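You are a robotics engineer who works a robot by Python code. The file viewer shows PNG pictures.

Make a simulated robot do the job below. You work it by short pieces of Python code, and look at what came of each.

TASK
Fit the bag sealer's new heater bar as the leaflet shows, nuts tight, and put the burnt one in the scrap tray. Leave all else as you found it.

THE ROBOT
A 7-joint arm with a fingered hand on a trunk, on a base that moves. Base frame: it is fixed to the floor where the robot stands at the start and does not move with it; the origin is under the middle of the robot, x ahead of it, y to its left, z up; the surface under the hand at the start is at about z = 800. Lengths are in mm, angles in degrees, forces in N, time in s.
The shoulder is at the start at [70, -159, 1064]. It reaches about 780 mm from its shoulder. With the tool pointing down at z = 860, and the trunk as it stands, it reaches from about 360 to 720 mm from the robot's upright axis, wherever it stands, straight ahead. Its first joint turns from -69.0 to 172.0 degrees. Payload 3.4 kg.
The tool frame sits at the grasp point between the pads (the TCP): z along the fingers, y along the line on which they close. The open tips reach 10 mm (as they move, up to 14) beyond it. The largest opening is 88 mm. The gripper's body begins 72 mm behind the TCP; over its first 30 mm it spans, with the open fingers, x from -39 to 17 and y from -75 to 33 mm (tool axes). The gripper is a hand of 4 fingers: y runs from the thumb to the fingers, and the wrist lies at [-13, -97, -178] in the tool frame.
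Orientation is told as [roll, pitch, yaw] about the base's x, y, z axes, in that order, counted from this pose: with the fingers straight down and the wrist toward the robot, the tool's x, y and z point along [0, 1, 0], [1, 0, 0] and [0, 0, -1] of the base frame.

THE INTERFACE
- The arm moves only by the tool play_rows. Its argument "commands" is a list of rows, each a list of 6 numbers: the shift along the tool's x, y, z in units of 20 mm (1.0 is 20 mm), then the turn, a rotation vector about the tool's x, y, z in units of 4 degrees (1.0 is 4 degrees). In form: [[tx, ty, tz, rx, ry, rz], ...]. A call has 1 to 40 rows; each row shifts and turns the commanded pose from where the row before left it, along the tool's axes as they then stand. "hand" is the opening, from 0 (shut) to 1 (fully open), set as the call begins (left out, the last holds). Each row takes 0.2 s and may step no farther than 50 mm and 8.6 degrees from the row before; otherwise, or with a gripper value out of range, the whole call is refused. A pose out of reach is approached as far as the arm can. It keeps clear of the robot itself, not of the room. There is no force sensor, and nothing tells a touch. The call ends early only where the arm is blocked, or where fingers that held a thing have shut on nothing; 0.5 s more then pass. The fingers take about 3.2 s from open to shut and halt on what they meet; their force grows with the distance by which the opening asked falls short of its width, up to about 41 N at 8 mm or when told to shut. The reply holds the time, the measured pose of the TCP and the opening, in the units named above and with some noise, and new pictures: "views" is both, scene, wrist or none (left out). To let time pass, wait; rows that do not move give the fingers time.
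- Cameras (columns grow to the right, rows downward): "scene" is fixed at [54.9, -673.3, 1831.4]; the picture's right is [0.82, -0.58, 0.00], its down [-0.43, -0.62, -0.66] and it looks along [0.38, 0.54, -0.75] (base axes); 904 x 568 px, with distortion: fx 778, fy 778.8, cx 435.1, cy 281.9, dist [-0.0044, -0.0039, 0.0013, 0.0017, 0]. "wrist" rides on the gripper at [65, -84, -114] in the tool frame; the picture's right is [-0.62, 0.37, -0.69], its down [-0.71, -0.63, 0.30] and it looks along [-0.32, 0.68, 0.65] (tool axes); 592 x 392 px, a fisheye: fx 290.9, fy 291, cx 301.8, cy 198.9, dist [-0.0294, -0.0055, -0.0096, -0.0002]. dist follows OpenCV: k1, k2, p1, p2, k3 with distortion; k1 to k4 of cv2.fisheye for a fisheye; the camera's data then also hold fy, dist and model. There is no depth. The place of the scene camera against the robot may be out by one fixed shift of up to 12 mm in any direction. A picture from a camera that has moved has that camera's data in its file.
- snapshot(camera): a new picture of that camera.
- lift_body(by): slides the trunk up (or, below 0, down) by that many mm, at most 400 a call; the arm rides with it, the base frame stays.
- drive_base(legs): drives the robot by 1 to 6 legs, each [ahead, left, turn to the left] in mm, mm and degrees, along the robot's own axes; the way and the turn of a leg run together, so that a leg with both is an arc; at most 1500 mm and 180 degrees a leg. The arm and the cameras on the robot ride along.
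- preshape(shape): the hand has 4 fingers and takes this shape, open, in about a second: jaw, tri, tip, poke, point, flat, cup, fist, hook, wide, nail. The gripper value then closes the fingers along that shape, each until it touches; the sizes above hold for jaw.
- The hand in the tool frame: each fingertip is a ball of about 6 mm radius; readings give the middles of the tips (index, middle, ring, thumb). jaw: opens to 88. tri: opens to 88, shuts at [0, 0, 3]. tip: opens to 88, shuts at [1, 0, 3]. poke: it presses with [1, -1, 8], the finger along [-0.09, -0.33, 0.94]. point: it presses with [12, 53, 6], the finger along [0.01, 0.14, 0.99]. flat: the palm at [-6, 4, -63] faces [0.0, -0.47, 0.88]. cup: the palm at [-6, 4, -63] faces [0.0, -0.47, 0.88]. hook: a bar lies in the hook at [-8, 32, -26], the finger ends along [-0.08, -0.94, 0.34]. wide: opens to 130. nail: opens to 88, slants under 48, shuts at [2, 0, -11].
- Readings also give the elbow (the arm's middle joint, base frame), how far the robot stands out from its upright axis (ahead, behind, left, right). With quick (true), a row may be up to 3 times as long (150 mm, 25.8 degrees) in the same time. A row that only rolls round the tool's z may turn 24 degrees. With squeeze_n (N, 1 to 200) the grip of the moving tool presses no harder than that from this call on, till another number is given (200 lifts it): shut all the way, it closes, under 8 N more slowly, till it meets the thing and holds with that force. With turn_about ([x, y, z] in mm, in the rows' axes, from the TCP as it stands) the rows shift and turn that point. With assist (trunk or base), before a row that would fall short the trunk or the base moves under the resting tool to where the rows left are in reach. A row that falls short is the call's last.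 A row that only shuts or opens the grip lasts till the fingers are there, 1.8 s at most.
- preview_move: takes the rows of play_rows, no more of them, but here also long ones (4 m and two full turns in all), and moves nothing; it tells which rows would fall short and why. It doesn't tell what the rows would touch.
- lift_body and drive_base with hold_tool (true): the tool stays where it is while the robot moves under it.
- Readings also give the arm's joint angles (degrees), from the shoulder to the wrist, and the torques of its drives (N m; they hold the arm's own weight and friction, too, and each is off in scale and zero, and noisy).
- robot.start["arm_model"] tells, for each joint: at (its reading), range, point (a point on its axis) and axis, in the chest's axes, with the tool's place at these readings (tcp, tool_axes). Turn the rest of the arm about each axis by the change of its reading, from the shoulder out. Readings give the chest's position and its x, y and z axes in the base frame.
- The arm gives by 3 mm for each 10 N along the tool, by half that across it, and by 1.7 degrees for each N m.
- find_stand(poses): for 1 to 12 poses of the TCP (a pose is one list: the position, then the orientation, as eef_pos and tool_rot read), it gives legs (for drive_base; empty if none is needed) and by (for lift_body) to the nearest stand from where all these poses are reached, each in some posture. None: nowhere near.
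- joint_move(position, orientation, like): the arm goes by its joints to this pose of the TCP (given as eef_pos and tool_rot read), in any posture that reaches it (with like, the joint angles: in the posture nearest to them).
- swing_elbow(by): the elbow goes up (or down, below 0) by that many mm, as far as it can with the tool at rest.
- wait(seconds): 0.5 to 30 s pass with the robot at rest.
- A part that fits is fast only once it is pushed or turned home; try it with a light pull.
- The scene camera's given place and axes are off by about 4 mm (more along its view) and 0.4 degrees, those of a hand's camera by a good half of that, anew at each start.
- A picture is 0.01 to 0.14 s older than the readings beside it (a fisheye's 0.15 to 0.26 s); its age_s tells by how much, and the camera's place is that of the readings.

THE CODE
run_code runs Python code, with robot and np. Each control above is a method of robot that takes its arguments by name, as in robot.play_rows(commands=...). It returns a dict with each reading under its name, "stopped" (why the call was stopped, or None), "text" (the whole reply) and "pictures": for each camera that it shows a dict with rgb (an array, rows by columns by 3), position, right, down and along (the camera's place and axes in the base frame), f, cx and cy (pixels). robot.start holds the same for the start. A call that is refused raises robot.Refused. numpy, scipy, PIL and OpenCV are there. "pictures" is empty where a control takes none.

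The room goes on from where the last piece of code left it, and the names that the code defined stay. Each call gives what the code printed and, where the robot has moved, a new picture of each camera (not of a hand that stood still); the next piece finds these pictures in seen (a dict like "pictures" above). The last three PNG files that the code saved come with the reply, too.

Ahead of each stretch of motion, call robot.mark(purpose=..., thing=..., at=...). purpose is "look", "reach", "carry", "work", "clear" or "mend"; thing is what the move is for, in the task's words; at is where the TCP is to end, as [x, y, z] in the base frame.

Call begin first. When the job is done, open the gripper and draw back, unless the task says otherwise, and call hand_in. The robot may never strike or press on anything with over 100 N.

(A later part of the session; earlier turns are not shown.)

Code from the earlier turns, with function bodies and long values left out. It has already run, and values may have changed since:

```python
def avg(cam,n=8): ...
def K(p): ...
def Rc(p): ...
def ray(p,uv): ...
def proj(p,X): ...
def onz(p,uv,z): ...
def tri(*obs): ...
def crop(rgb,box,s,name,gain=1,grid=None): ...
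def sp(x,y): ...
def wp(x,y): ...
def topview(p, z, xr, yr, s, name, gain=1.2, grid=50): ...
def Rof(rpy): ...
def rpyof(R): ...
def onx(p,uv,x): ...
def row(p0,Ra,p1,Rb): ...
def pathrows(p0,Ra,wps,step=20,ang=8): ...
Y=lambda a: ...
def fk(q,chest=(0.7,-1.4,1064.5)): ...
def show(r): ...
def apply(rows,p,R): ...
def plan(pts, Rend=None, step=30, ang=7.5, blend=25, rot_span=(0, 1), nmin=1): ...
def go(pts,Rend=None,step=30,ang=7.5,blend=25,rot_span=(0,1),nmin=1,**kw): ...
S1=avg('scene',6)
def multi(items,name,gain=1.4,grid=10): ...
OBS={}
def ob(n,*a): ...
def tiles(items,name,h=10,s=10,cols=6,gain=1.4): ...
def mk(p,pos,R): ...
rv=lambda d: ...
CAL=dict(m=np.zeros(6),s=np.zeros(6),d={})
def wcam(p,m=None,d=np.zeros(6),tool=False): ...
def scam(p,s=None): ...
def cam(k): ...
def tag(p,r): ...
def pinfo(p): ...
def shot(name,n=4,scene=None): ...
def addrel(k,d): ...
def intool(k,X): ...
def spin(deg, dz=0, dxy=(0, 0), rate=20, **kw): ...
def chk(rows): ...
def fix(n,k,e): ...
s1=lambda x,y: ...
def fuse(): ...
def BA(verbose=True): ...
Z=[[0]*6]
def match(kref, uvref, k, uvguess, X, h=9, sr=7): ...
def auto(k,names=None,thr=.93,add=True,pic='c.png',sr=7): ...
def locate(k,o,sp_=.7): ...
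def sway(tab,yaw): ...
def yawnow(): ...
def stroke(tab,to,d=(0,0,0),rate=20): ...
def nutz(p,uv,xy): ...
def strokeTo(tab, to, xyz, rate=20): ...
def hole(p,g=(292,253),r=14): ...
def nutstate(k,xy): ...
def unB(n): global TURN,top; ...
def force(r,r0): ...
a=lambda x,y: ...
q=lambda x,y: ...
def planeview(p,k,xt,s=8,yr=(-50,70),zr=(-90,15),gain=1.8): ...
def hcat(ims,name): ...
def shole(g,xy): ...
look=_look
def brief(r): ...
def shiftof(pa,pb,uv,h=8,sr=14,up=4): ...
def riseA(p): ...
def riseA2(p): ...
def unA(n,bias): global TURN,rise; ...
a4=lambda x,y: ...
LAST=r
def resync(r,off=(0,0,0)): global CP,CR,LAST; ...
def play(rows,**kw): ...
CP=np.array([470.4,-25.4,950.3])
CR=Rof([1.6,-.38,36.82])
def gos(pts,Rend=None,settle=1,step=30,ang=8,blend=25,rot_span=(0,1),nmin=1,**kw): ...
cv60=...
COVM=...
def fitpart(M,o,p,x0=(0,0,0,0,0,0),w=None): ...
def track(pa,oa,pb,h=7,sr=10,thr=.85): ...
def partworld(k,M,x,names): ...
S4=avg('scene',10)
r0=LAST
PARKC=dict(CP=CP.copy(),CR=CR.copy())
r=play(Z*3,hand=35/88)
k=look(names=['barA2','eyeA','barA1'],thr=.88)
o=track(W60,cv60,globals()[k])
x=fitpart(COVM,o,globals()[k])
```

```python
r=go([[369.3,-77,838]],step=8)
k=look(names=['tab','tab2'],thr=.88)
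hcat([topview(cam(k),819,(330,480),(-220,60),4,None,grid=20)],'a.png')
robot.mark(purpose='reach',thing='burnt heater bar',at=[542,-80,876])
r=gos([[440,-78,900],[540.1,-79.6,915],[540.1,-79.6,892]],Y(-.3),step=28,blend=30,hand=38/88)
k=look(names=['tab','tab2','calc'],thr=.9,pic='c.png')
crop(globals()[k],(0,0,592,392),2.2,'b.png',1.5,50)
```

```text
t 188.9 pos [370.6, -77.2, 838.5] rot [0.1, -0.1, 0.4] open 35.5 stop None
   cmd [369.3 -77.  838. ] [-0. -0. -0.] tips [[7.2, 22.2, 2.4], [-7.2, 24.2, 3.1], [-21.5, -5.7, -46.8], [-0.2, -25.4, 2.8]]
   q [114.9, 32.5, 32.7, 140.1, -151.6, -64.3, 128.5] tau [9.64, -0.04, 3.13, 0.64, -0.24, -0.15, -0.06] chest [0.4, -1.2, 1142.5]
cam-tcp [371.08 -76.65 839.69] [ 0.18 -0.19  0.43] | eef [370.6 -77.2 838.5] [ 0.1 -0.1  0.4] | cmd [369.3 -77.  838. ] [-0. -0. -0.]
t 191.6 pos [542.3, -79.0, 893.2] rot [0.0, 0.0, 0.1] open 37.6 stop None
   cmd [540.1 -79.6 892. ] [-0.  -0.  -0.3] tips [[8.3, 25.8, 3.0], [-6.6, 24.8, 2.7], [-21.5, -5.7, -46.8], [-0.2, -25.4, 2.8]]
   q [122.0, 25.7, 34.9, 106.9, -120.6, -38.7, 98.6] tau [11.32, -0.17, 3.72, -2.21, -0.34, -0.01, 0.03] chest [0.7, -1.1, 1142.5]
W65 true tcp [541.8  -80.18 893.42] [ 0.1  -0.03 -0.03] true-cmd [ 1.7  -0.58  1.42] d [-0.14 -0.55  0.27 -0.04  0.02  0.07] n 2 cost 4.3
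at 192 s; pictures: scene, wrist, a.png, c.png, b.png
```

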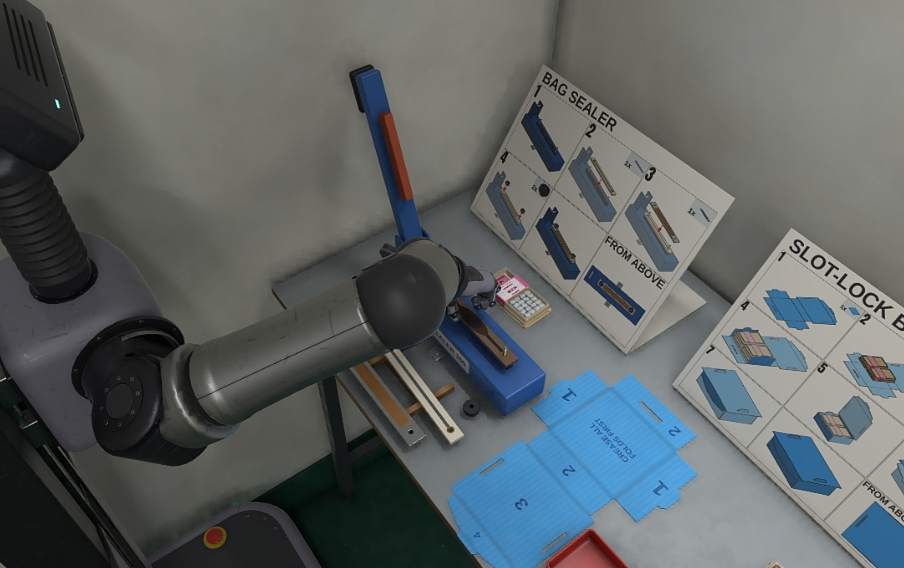

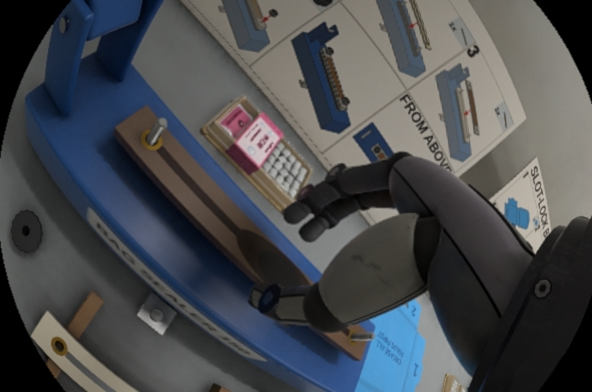

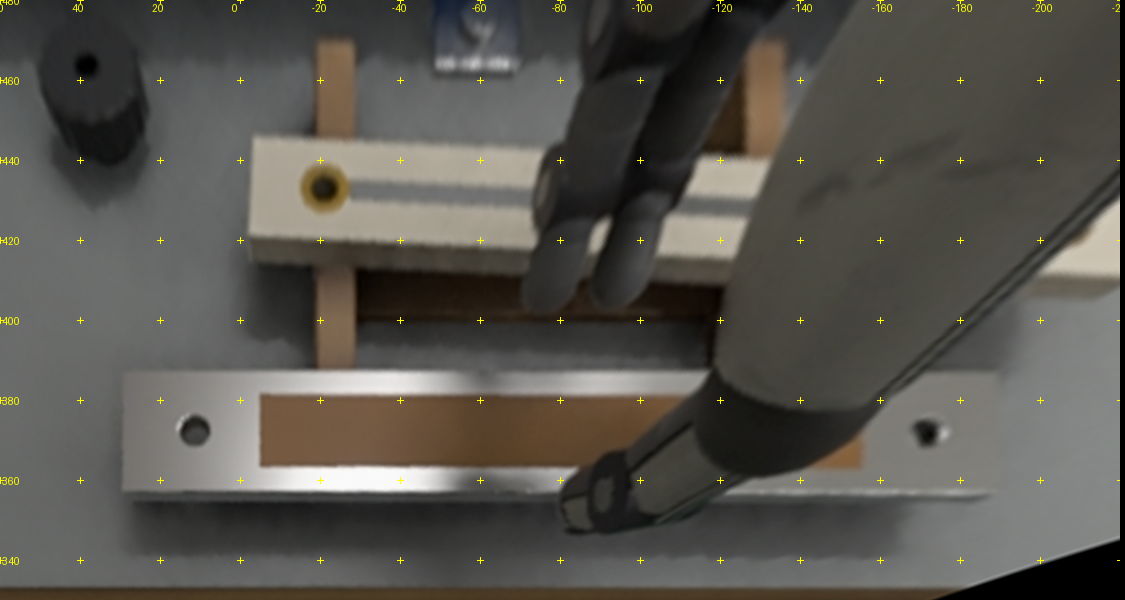

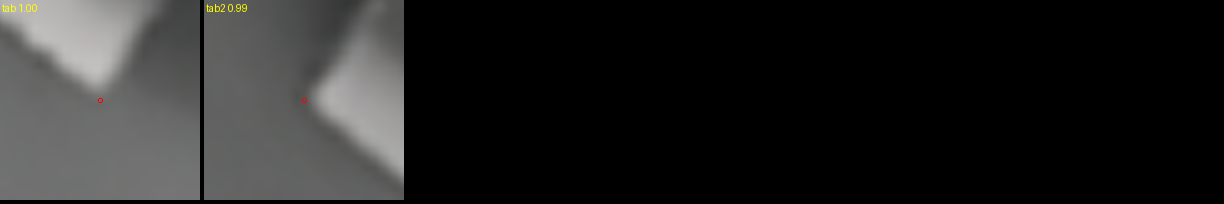

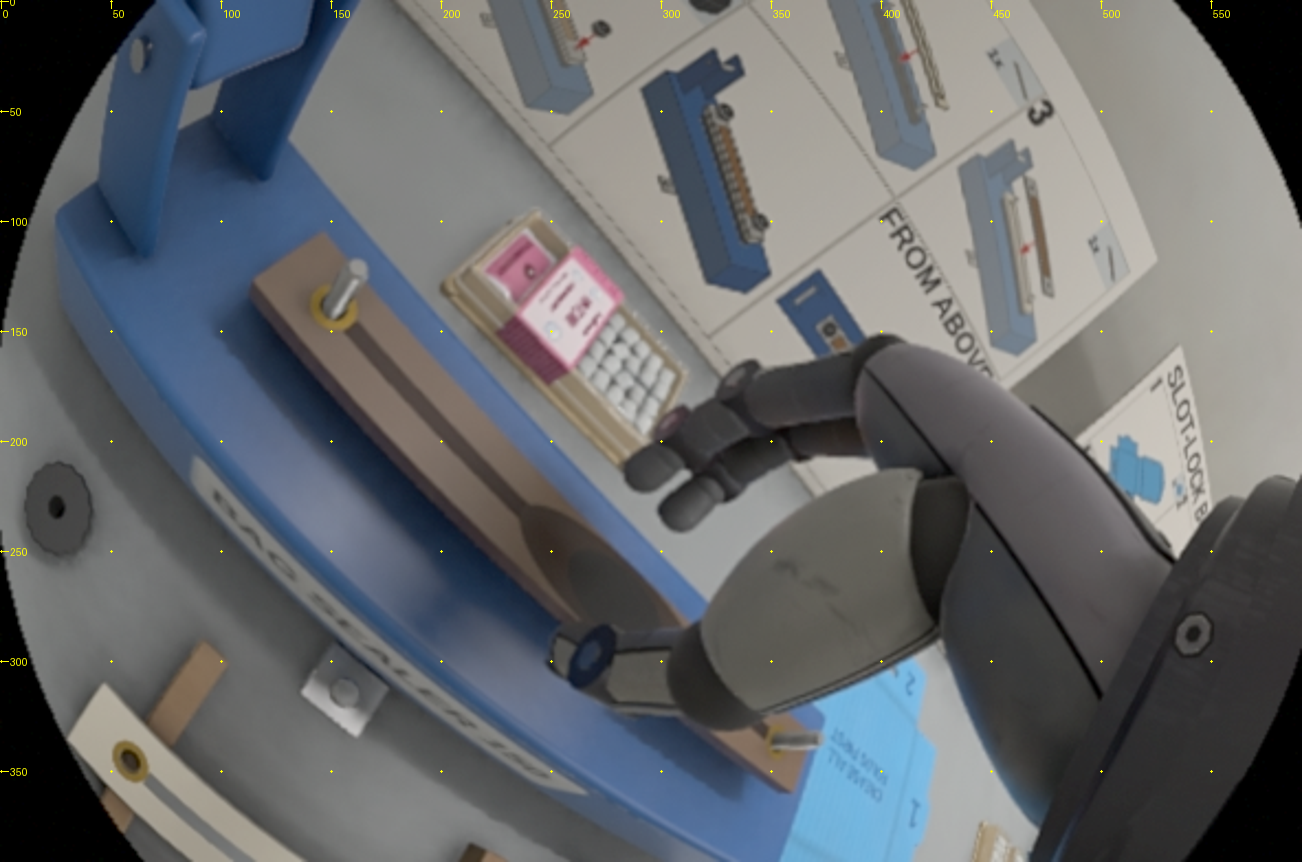

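```python
r=gos([[540.2,-79.4,874.8]],step=8)
k=look(names=['tab','tab2'],thr=.9)
r=play(Z*3,hand=.1,squeeze_n=18)
k=look(names=['tab','tab2'],thr=.9)
multi([(W67,(110,70,215,170),7),(W67,(345,305,410,370),8)],'a.png',1.5)
multi([(W65,(105,90,205,190),7),(W65,(325,305,390,370),8)],'b.png',1.5)
```

```text
t 192.6 pos [540.6, -79.6, 878.0] rot [0.1, 0.0, 0.0] open 37.6 stop None
   cmd [540.2 -79.4 874.8] [-0.  -0.  -0.3] tips [[8.3, 25.8, 3.0], [-6.6, 24.8, 2.7], [-21.5, -5.7, -46.8], [-0.2, -25.4, 2.8]]
   q [119.3, 25.4, 34.9, 106.1, -124.1, -38.8, 101.2] tau [11.79, -0.8, 3.55, -2.0, -0.31, 0.03, -0.03] chest [0.8, -1.2, 1142.5]
W66 true tcp [541.18 -79.81 877.9 ] [ 0.1  -0.09  0.01] true-cmd [ 0.98 -0.41  3.1 ] d [-0.14 -0.1   0.19 -0.02  0.02  0.05] n 2 cost 4.3
t 194.3 pos [540.6, -79.6, 877.7] rot [0.1, 0.0, 0.0] open 19.3 stop None
   cmd [540.2 -79.4 874.8] [-0.  -0.  -0.3] tips [[7.7, 16.2, 2.7], [-7.1, 15.5, 3.0], [-20.8, -5.5, -52.8], [-0.3, -14.8, 2.3]]
   q [119.3, 25.4, 34.9, 106.1, -124.1, -38.8, 101.2] tau [12.5, -0.15, 3.93, -1.89, -0.26, -0.07, -0.03] chest [0.9, -1.1, 1142.5]
W67 true tcp [541.18 -79.72 877.58] [ 0.11 -0.06  0.01] true-cmd [ 0.98 -0.32  2.78] d [-0.18 -0.01  0.14 -0.01  0.02  0.05] n 2 cost 3.6
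at 194 s; pictures: scene, wrist, a.png, b.png
```

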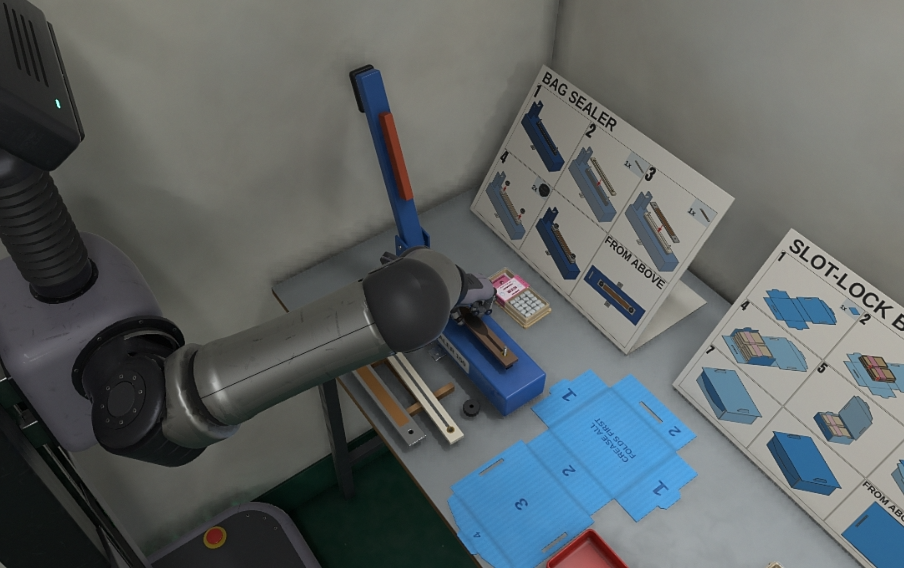

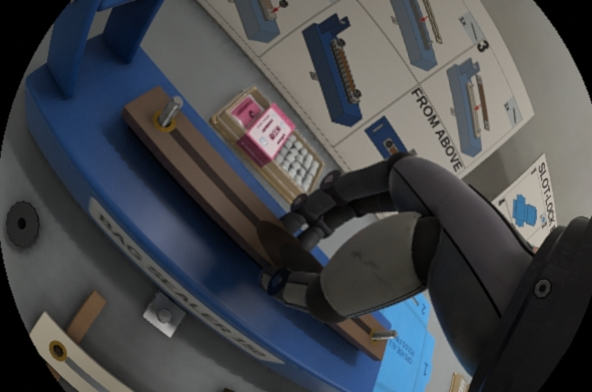

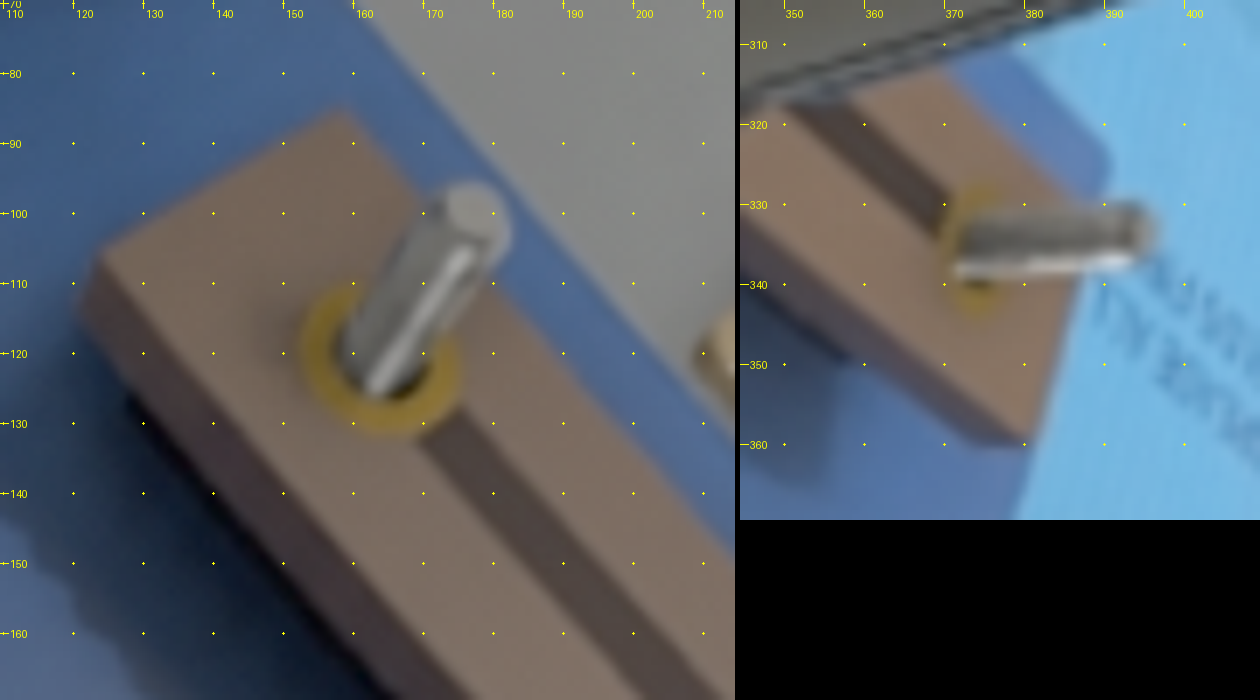

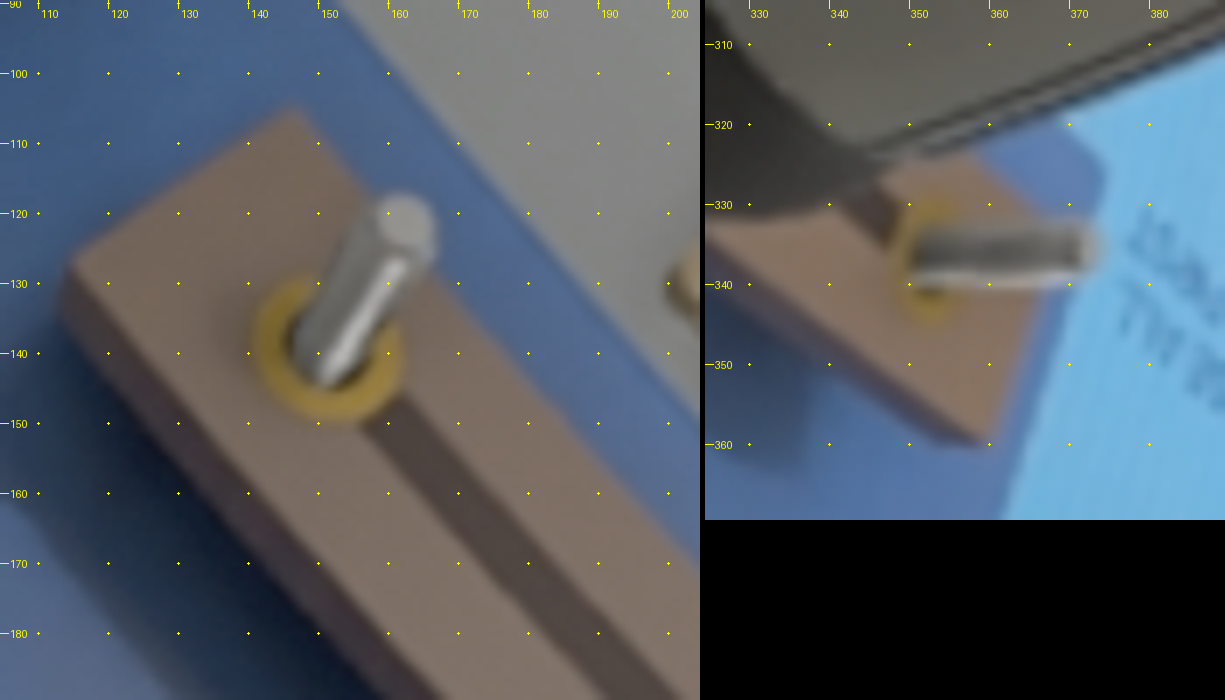

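```python
robot.mark(purpose='carry',thing='burnt heater bar',at=[440,-555,812])
r0=LAST
r=go([CP+[0,0,36]],step=7)
print(force(r,r0))
k=look(names=['tab','tab2'],thr=.9)
BARM=dict(cA1=(107,-12,0),cA2=(107,12,0),hA=(90,0,0),hB=(-90,0,0),cB1=(-107,-12,0),cB2=(-107,12,0))
b67=dict(cA1=(122.8,105.5),cA2=(158.0,83.8),hA=(163.9,120.7),hB=(373.9,335.7),cB1=(381.3,360.7))
x=fitpart(BARM,b67,W67)
crop(globals()[k],(0,0,592,392),2.2,'b.png',1.5,50)
```

```text
t 196.1 pos [540.7, -79.8, 912.9] rot [0.1, 0.0, 0.0] open 19.3 stop None
   cmd [540.2 -79.4 910.8] [-0.  -0.  -0.3] tips [[7.7, 16.2, 2.7], [-7.1, 15.5, 3.0], [-22.2, -4.3, -54.7], [-0.3, -14.8, 2.3]]
   q [125.3, 25.8, 34.9, 107.8, -116.5, -38.8, 95.9] tau [12.41, 0.22, 3.56, -2.01, -0.2, -0.03, -0.04] chest [0.8, -1.1, 1142.4]
[-0.33 -0.02  0.89]
W68 true tcp [541.23 -79.06 912.98] [ 0.16 -0.06 -0.06] true-cmd [1.03 0.34 2.18] d [-0.36  0.53 -0.06  0.04  0.03  0.02] n 2 cost 3.4
in tool [-1.44 -0.68 -1.68  4.27  1.5  -1.11] sd [0.39 0.36 0.44 1.07 0.42 0.32] max res px 0.605351536396256
at 196 s; pictures: scene, wrist, b.png
```

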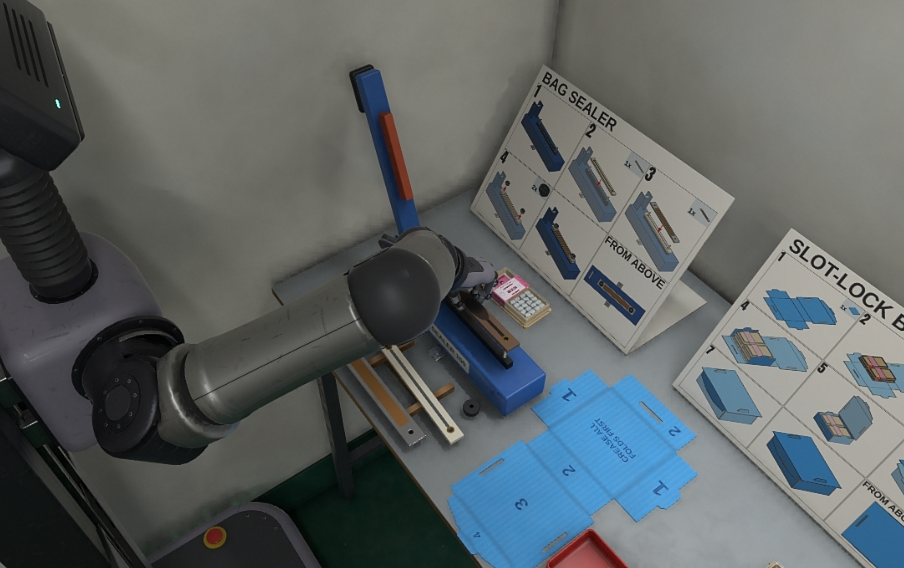

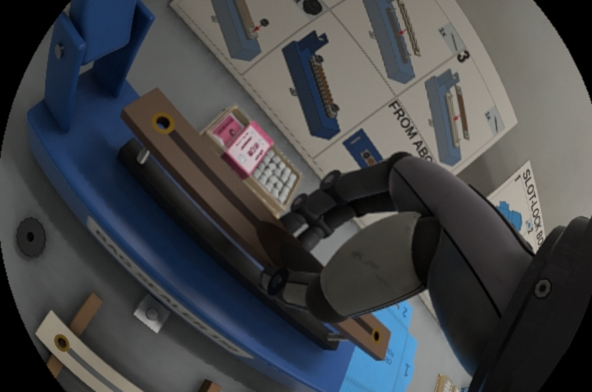

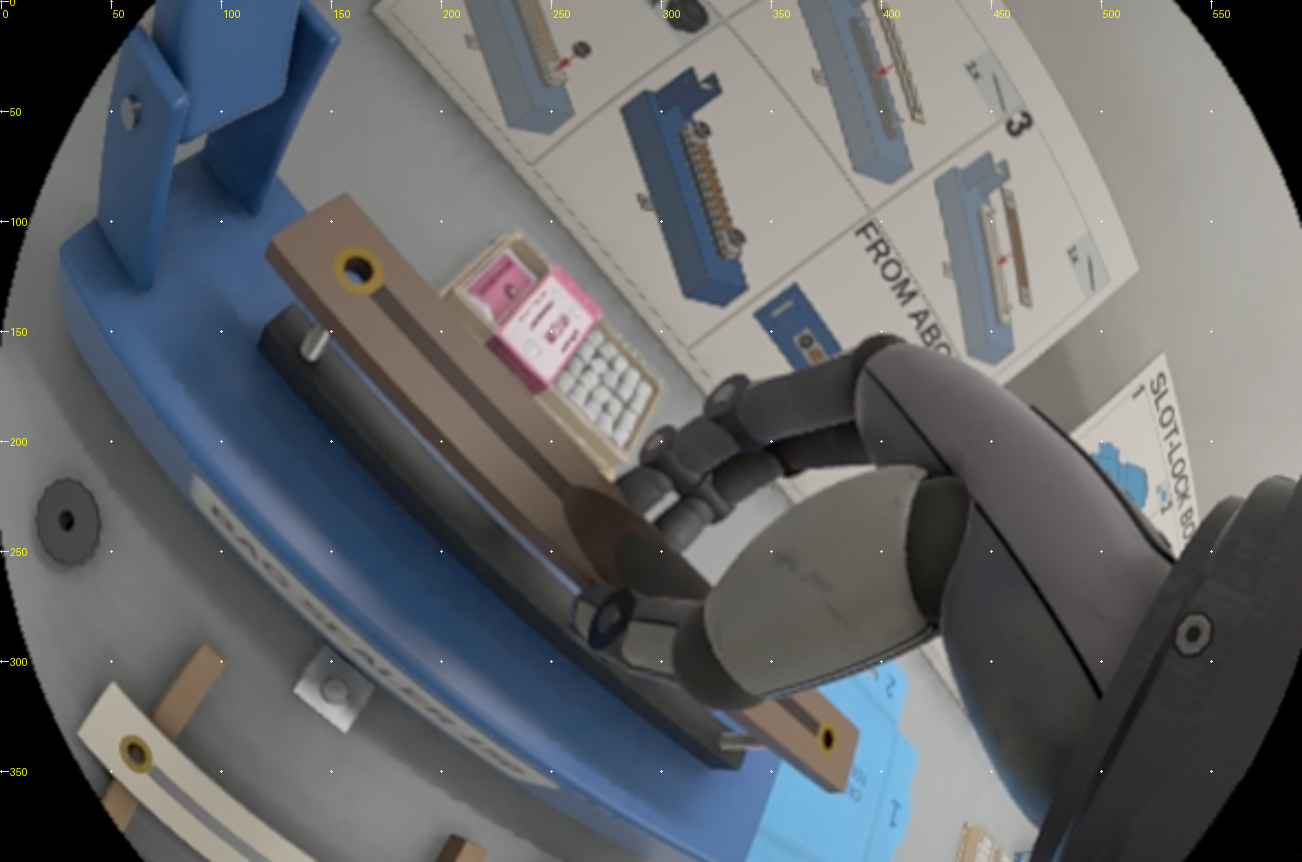

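```python
r=gos([[520,-130,928],[439,-552,905],[439,-552,865]],step=42,blend=50)
k=look(names=['card2'],thr=.9);S6=avg('scene',12)
crop(globals()[k],(0,0,592,392),2.2,'b.png',1.5,50)
hcat([topview(cam(k),820,(330,560),(-760,-380),3,None,grid=20)],'a.png')
```

```text
t 200.9 pos [442.2, -552.0, 867.1] rot [-0.1, -0.1, -0.4] open 19.3 stop None
   cmd [ 439. -552.  865.] [-0.  -0.  -0.3] tips [[7.7, 16.2, 2.7], [-7.1, 15.5, 3.0], [-22.2, -4.3, -54.7], [-0.3, -14.8, 2.3]]
   q [154.8, 75.4, -14.1, 72.1, -29.2, -27.4, -49.0] tau [6.49, -11.09, 4.16, -1.99, 0.33, 0.34, 0.02] chest [-0.6, -1.8, 1143.6]
cam-tcp [ 442.16 -552.16  867.43] [-0.18 -0.03 -0.37] | eef [ 442.2 -552.   867.1] [-0.1 -0.1 -0.4] | cmd [ 439. -552.  865.] [-0.  -0.  -0.3]
at 201 s; pictures: scene, wrist, b.png, a.png
```

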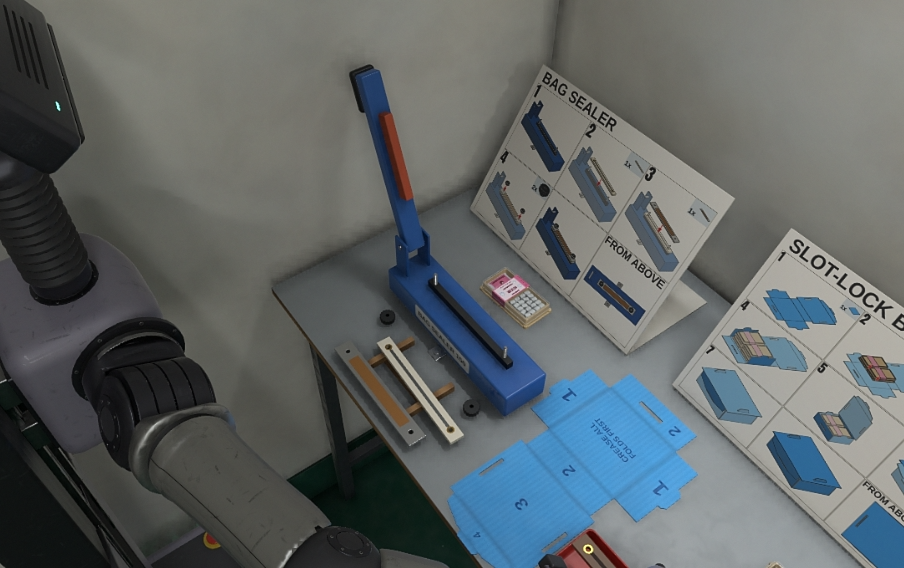

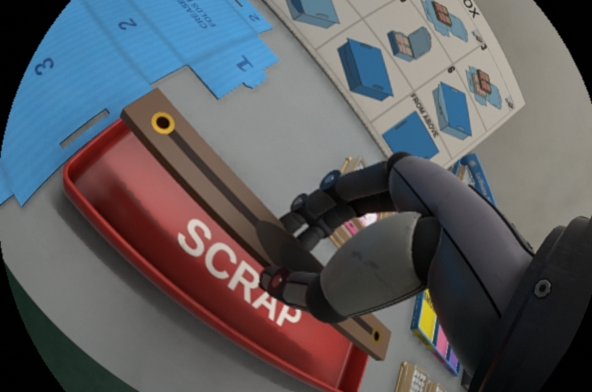

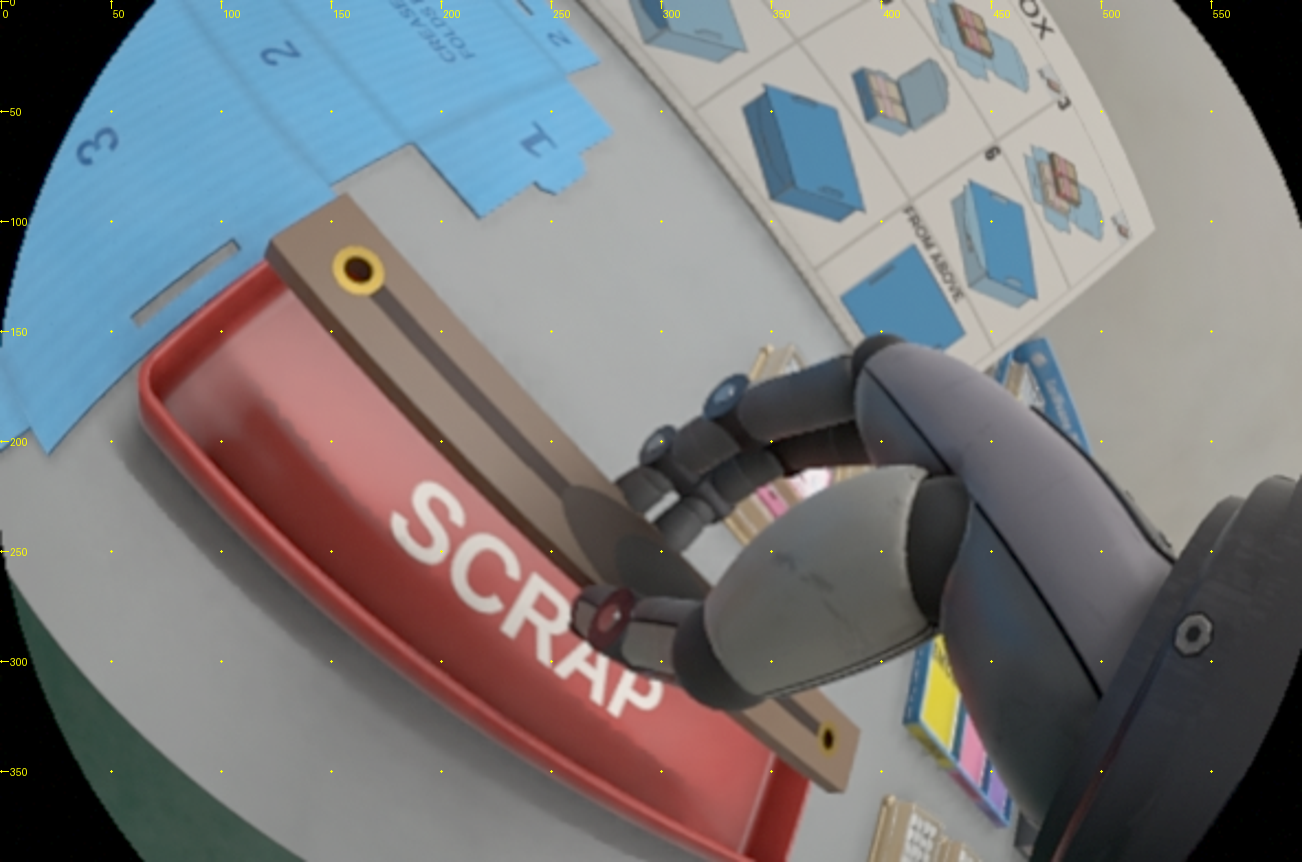

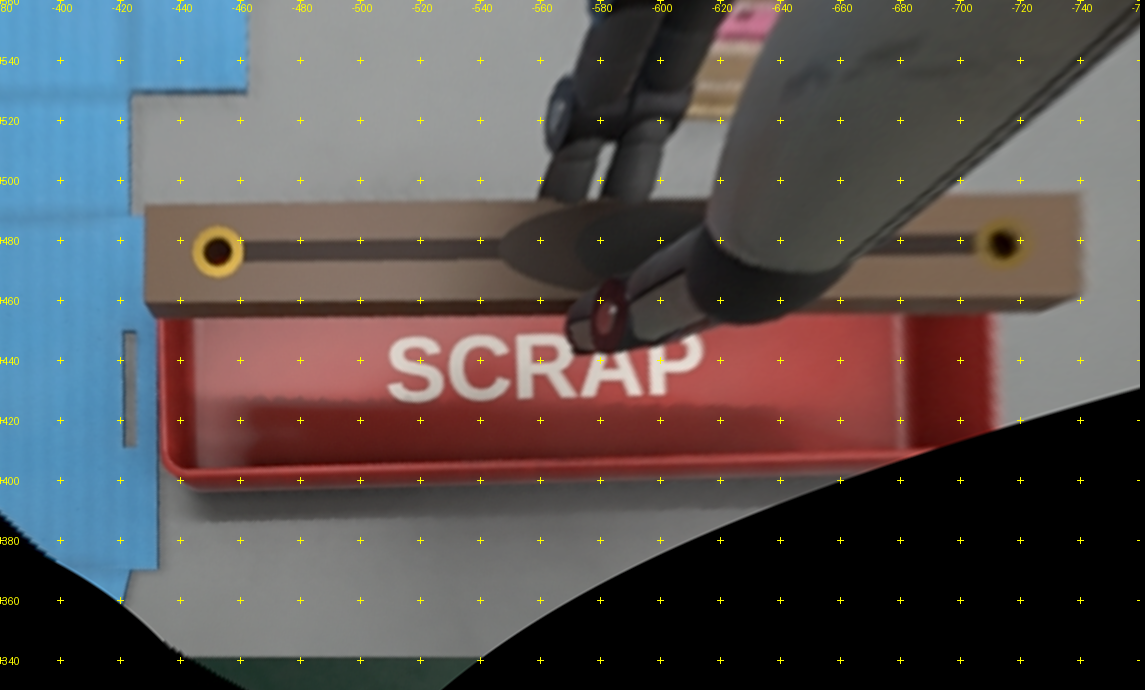

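```python
r0=LAST
robot.mark(purpose='carry',thing='burnt heater bar',at=[443,-569,812])
r=gos([[439.7,-569,845],[439.7,-569,810.5]],Y(.6),step=12,blend=12)
print(force(r,r0))
k=look(names=['card2'],thr=.9)
hcat([topview(cam(k),812,(330,560),(-760,-380),3,None,grid=20)],'a.png')
```

```text
t 202.9 pos [442.2, -569.3, 813.3] rot [0.0, 0.0, 0.6] open 19.2 stop None
   cmd [ 439.7 -569.   810.5] [-0.  -0.   0.6] tips [[7.7, 16.2, 2.7], [-7.1, 15.5, 3.0], [-22.2, -4.3, -54.7], [-0.3, -14.8, 2.3]]
   q [114.0, 77.0, 19.9, 59.1, -14.9, -29.1, -65.1] tau [6.32, -5.21, 3.46, -2.28, 0.35, 0.09, -0.06] chest [-0.9, -1.6, 1143.7]
[ 5.83  0.15 -4.09]
cam-tcp [ 442.4  -569.37  813.38] [0.06 0.05 0.7 ] | eef [ 442.2 -569.3  813.3] [0.  0.  0.6] | cmd [ 439.7 -569.   810.5] [-0.  -0.   0.6]
at 203 s; pictures: scene, wrist, a.png
```

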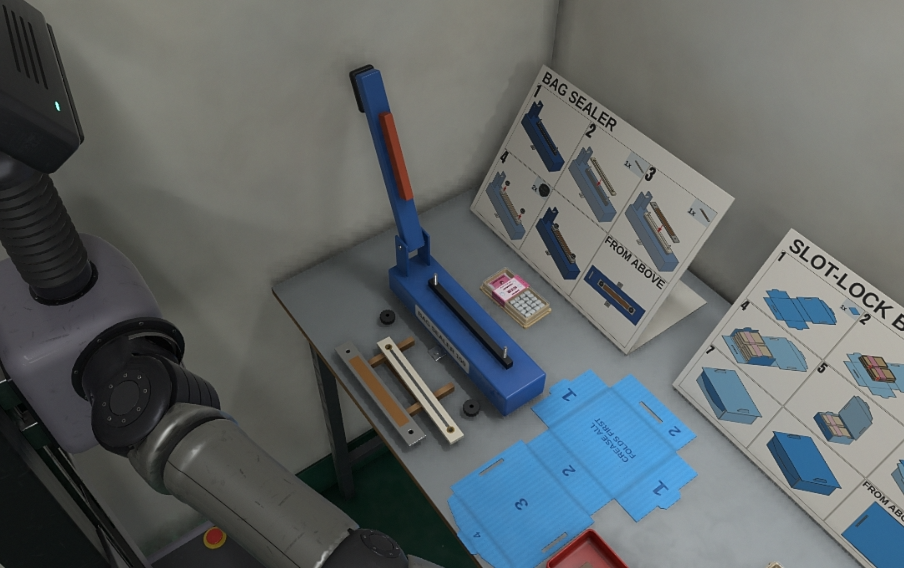

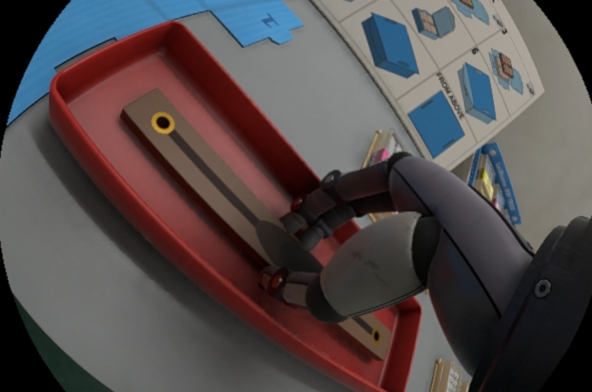

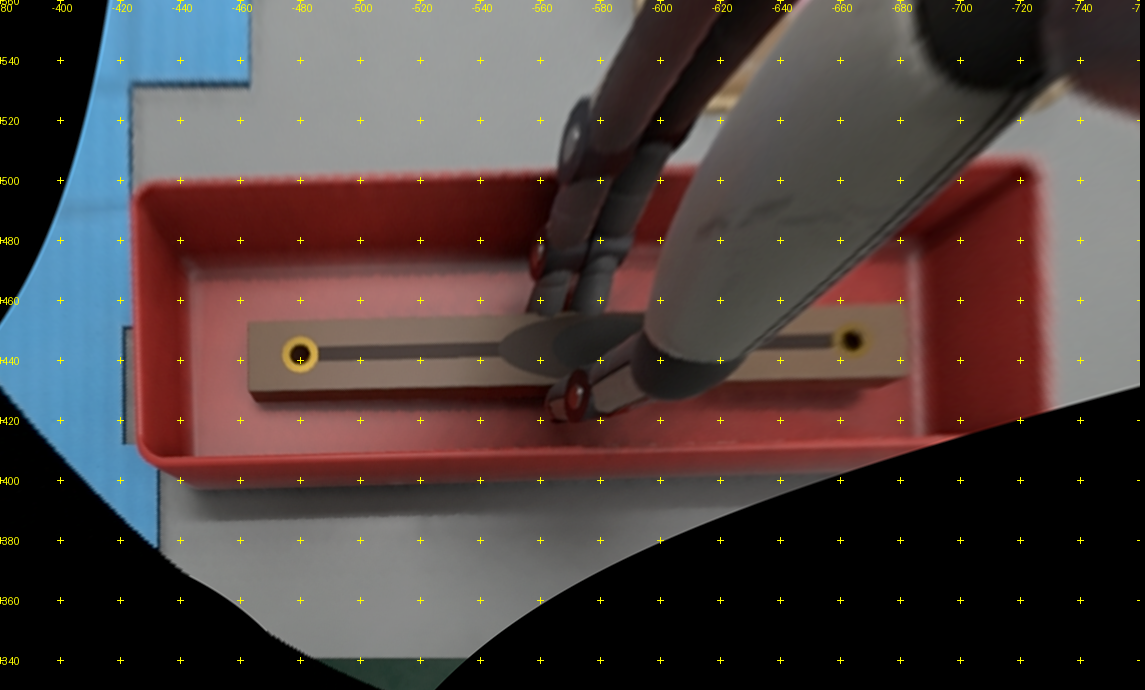

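```python
r0=LAST
r=play(plan([CP+[-3,0,-2.3]]));print(force(r,r0))
robot.mark(purpose='clear',thing='burnt heater bar',at=[440,-569,880])
r=play(Z*3,hand=30/88)
k=look(names=['card2'],thr=.9)
hcat([topview(cam(k),810,(330,560),(-760,-380),3,None,grid=20)],'a.png')
hcat([topview(cam('S6'),821,(340,490),(-230,60),4.2,None,grid=10)],'b.png')
for n in ('eyeA','eyeB'):
    uv0=[u for kk,u in OBS[n] if kk=='S1'][0];s,m=shiftof(S1,S6,uv0,h=5,sr=10,up=8);print(n,s,m,onz(cam('S6'),np.array(uv0)+s,821.1),CAL['X'][n])
```

```text
t 203.6 pos [440.7, -569.5, 813.6] rot [0.0, -0.1, 0.6] open 19.4 stop None
   cmd [ 436.7 -569.   808.2] [-0.  -0.   0.6] tips [[7.7, 16.2, 2.7], [-7.1, 15.5, 3.0], [-22.2, -4.3, -54.7], [-0.3, -14.8, 2.3]]
   q [114.2, 77.4, 20.0, 59.3, -15.0, -29.0, -65.4] tau [5.09, -3.28, 1.6, -1.51, -0.3, -0.11, -0.06] chest [0.4, -2.4, 1142.6]
[2.47 0.55 3.99]
t 205.0 pos [440.2, -569.8, 813.3] rot [0.1, 0.0, 0.6] open 31.6 stop None
   cmd [ 436.7 -569.   808.2] [-0.  -0.   0.6] tips [[7.1, 21.0, 2.6], [-7.3, 20.9, 3.3], [-22.2, -4.3, -54.7], [-0.7, -19.5, 1.3]]
   q [114.2, 77.4, 19.9, 59.3, -15.0, -29.1, -65.3] tau [4.32, -4.2, 2.14, -1.87, -0.02, -0.07, -0.07] chest [0.5, -2.5, 1142.5]
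cam-tcp [ 440.35 -569.4   813.39] [ 0.08 -0.18  0.57] | eef [ 440.2 -569.8  813.3] [0.1 0.  0.6] | cmd [ 436.7 -569.   808.2] [-0.  -0.   0.6]
eyeA [ 6.   -3.12] 0.98 [426.9  -20.94 821.1 ] [415.49 -20.77 821.11]
eyeB [-0.75  0.75] 0.99 [ 419.68 -200.63  821.1 ] [ 421.09 -200.72  821.17]
at 205 s; pictures: scene, wrist, a.png, b.png
```

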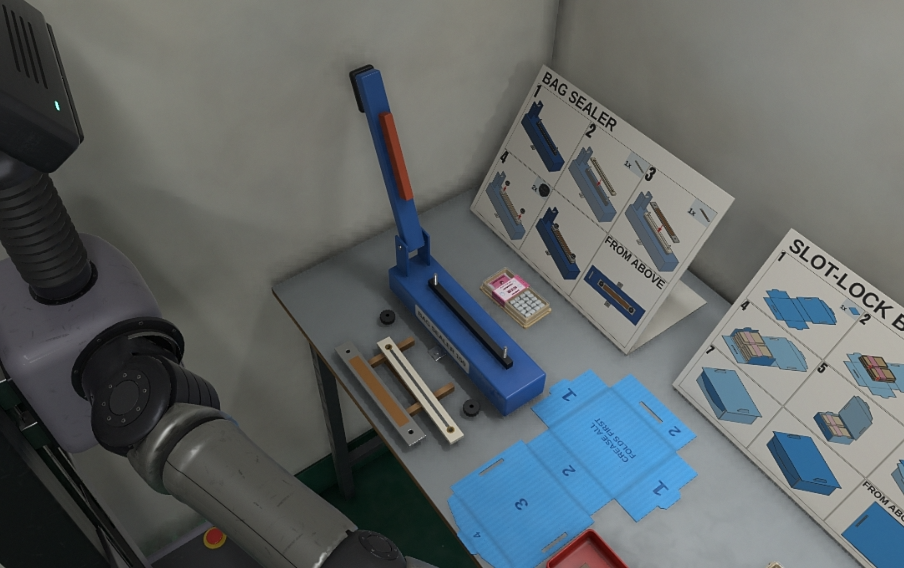

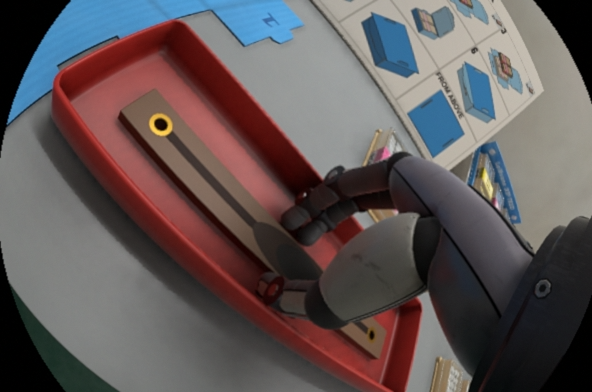

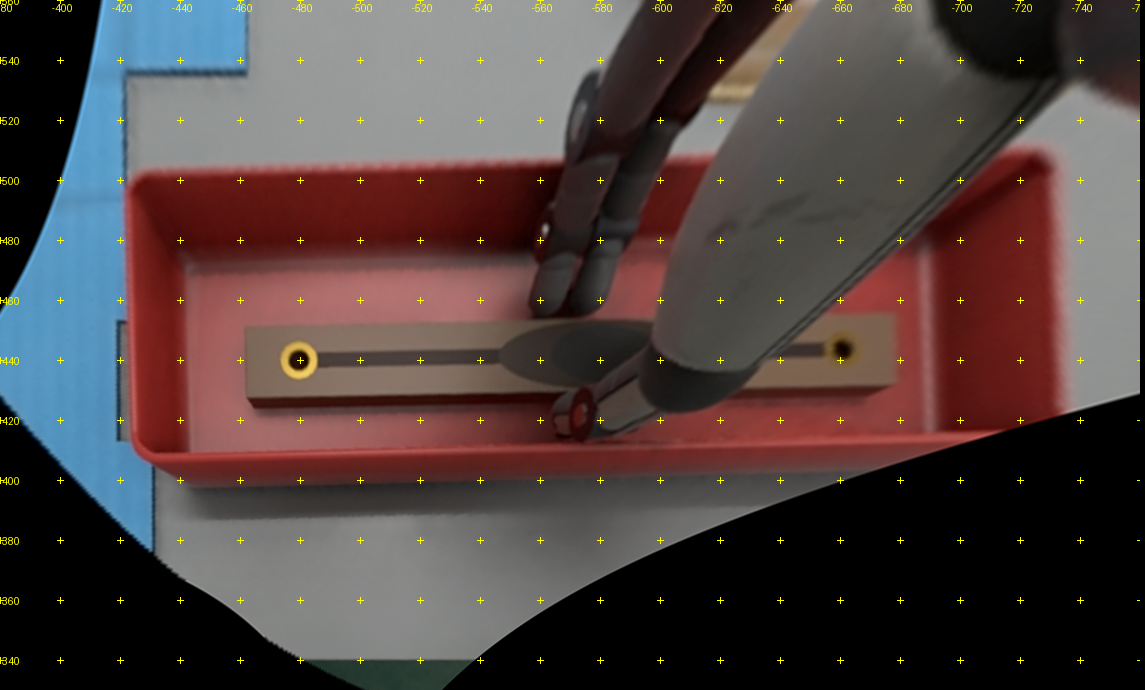

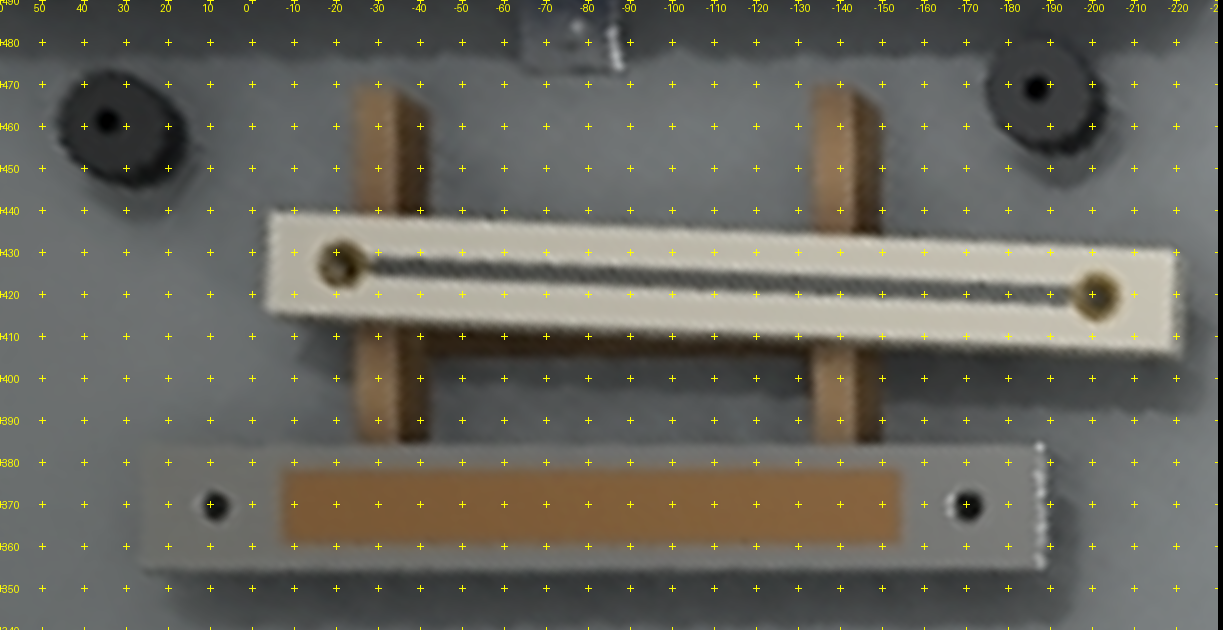

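```python
r=go([[438,-569,850]],step=14)
k=look(names=['card2'],thr=.9)
hcat([topview(cam(k),810,(330,560),(-760,-380),3,None,grid=20)],'a.png')
robot.mark(purpose='reach',thing='new heater bar',at=[423.3,-109.5,820.5])
r=gos([[436,-540,875],[421.3,-109.5,872],[421.3,-109.5,837]],Y(-2.5),step=45,blend=35,hand=32/88)
k=look(names=['tab','tab2','card1','card2'],thr=.9,pic='c.png')
hcat([topview(cam(k),821,(340,490),(-230,60),4.2,None,grid=10)],'b.png')
```

```text
t 206.4 pos [438.8, -569.7, 852.4] rot [0.1, 0.1, 0.6] open 30.6 stop None
   cmd [ 438. -569.  850.] [-0.  -0.   0.6] tips [[7.1, 21.0, 2.6], [-7.3, 20.9, 3.3], [-21.5, -5.9, -46.8], [0.2, -22.5, 1.6]]
   q [139.0, 79.4, 3.4, 64.2, -29.7, -31.9, -53.7] tau [6.12, -8.89, 4.02, -2.27, 0.25, 0.11, -0.05] chest [-0.3, -3.3, 1143.8]
cam-tcp [ 439.91 -569.6   852.96] [ 0.05 -0.06  0.54] | eef [ 438.8 -569.7  852.4] [0.1 0.1 0.6] | cmd [ 438. -569.  850.] [-0.  -0.   0.6]
t 210.3 pos [424.1, -111.4, 838.0] rot [0.0, 0.1, -2.1] open 32.5 stop None
   cmd [ 421.3 -109.5  837. ] [-0.  -0.  -2.5] tips [[8.6, 22.1, 3.1], [-8.2, 22.1, 2.4], [-21.5, -5.9, -46.8], [0.0, -22.9, 2.3]]
   q [129.9, 6.9, 11.6, 131.2, 20.7, 40.1, -20.7] tau [9.7, 0.64, 0.9, -0.78, -0.17, 0.4, -0.01] chest [0.8, -1.2, 1143.1]
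W73 true tcp [ 424.47 -109.32  838.69] [-0.    0.02 -2.12] true-cmd [3.17 0.18 1.69] d [ 0.6   2.13  0.67  0.02 -0.04  0.06] n 2 cost 8.8
at 210 s; pictures: scene, wrist, a.png, c.png, b.png
```

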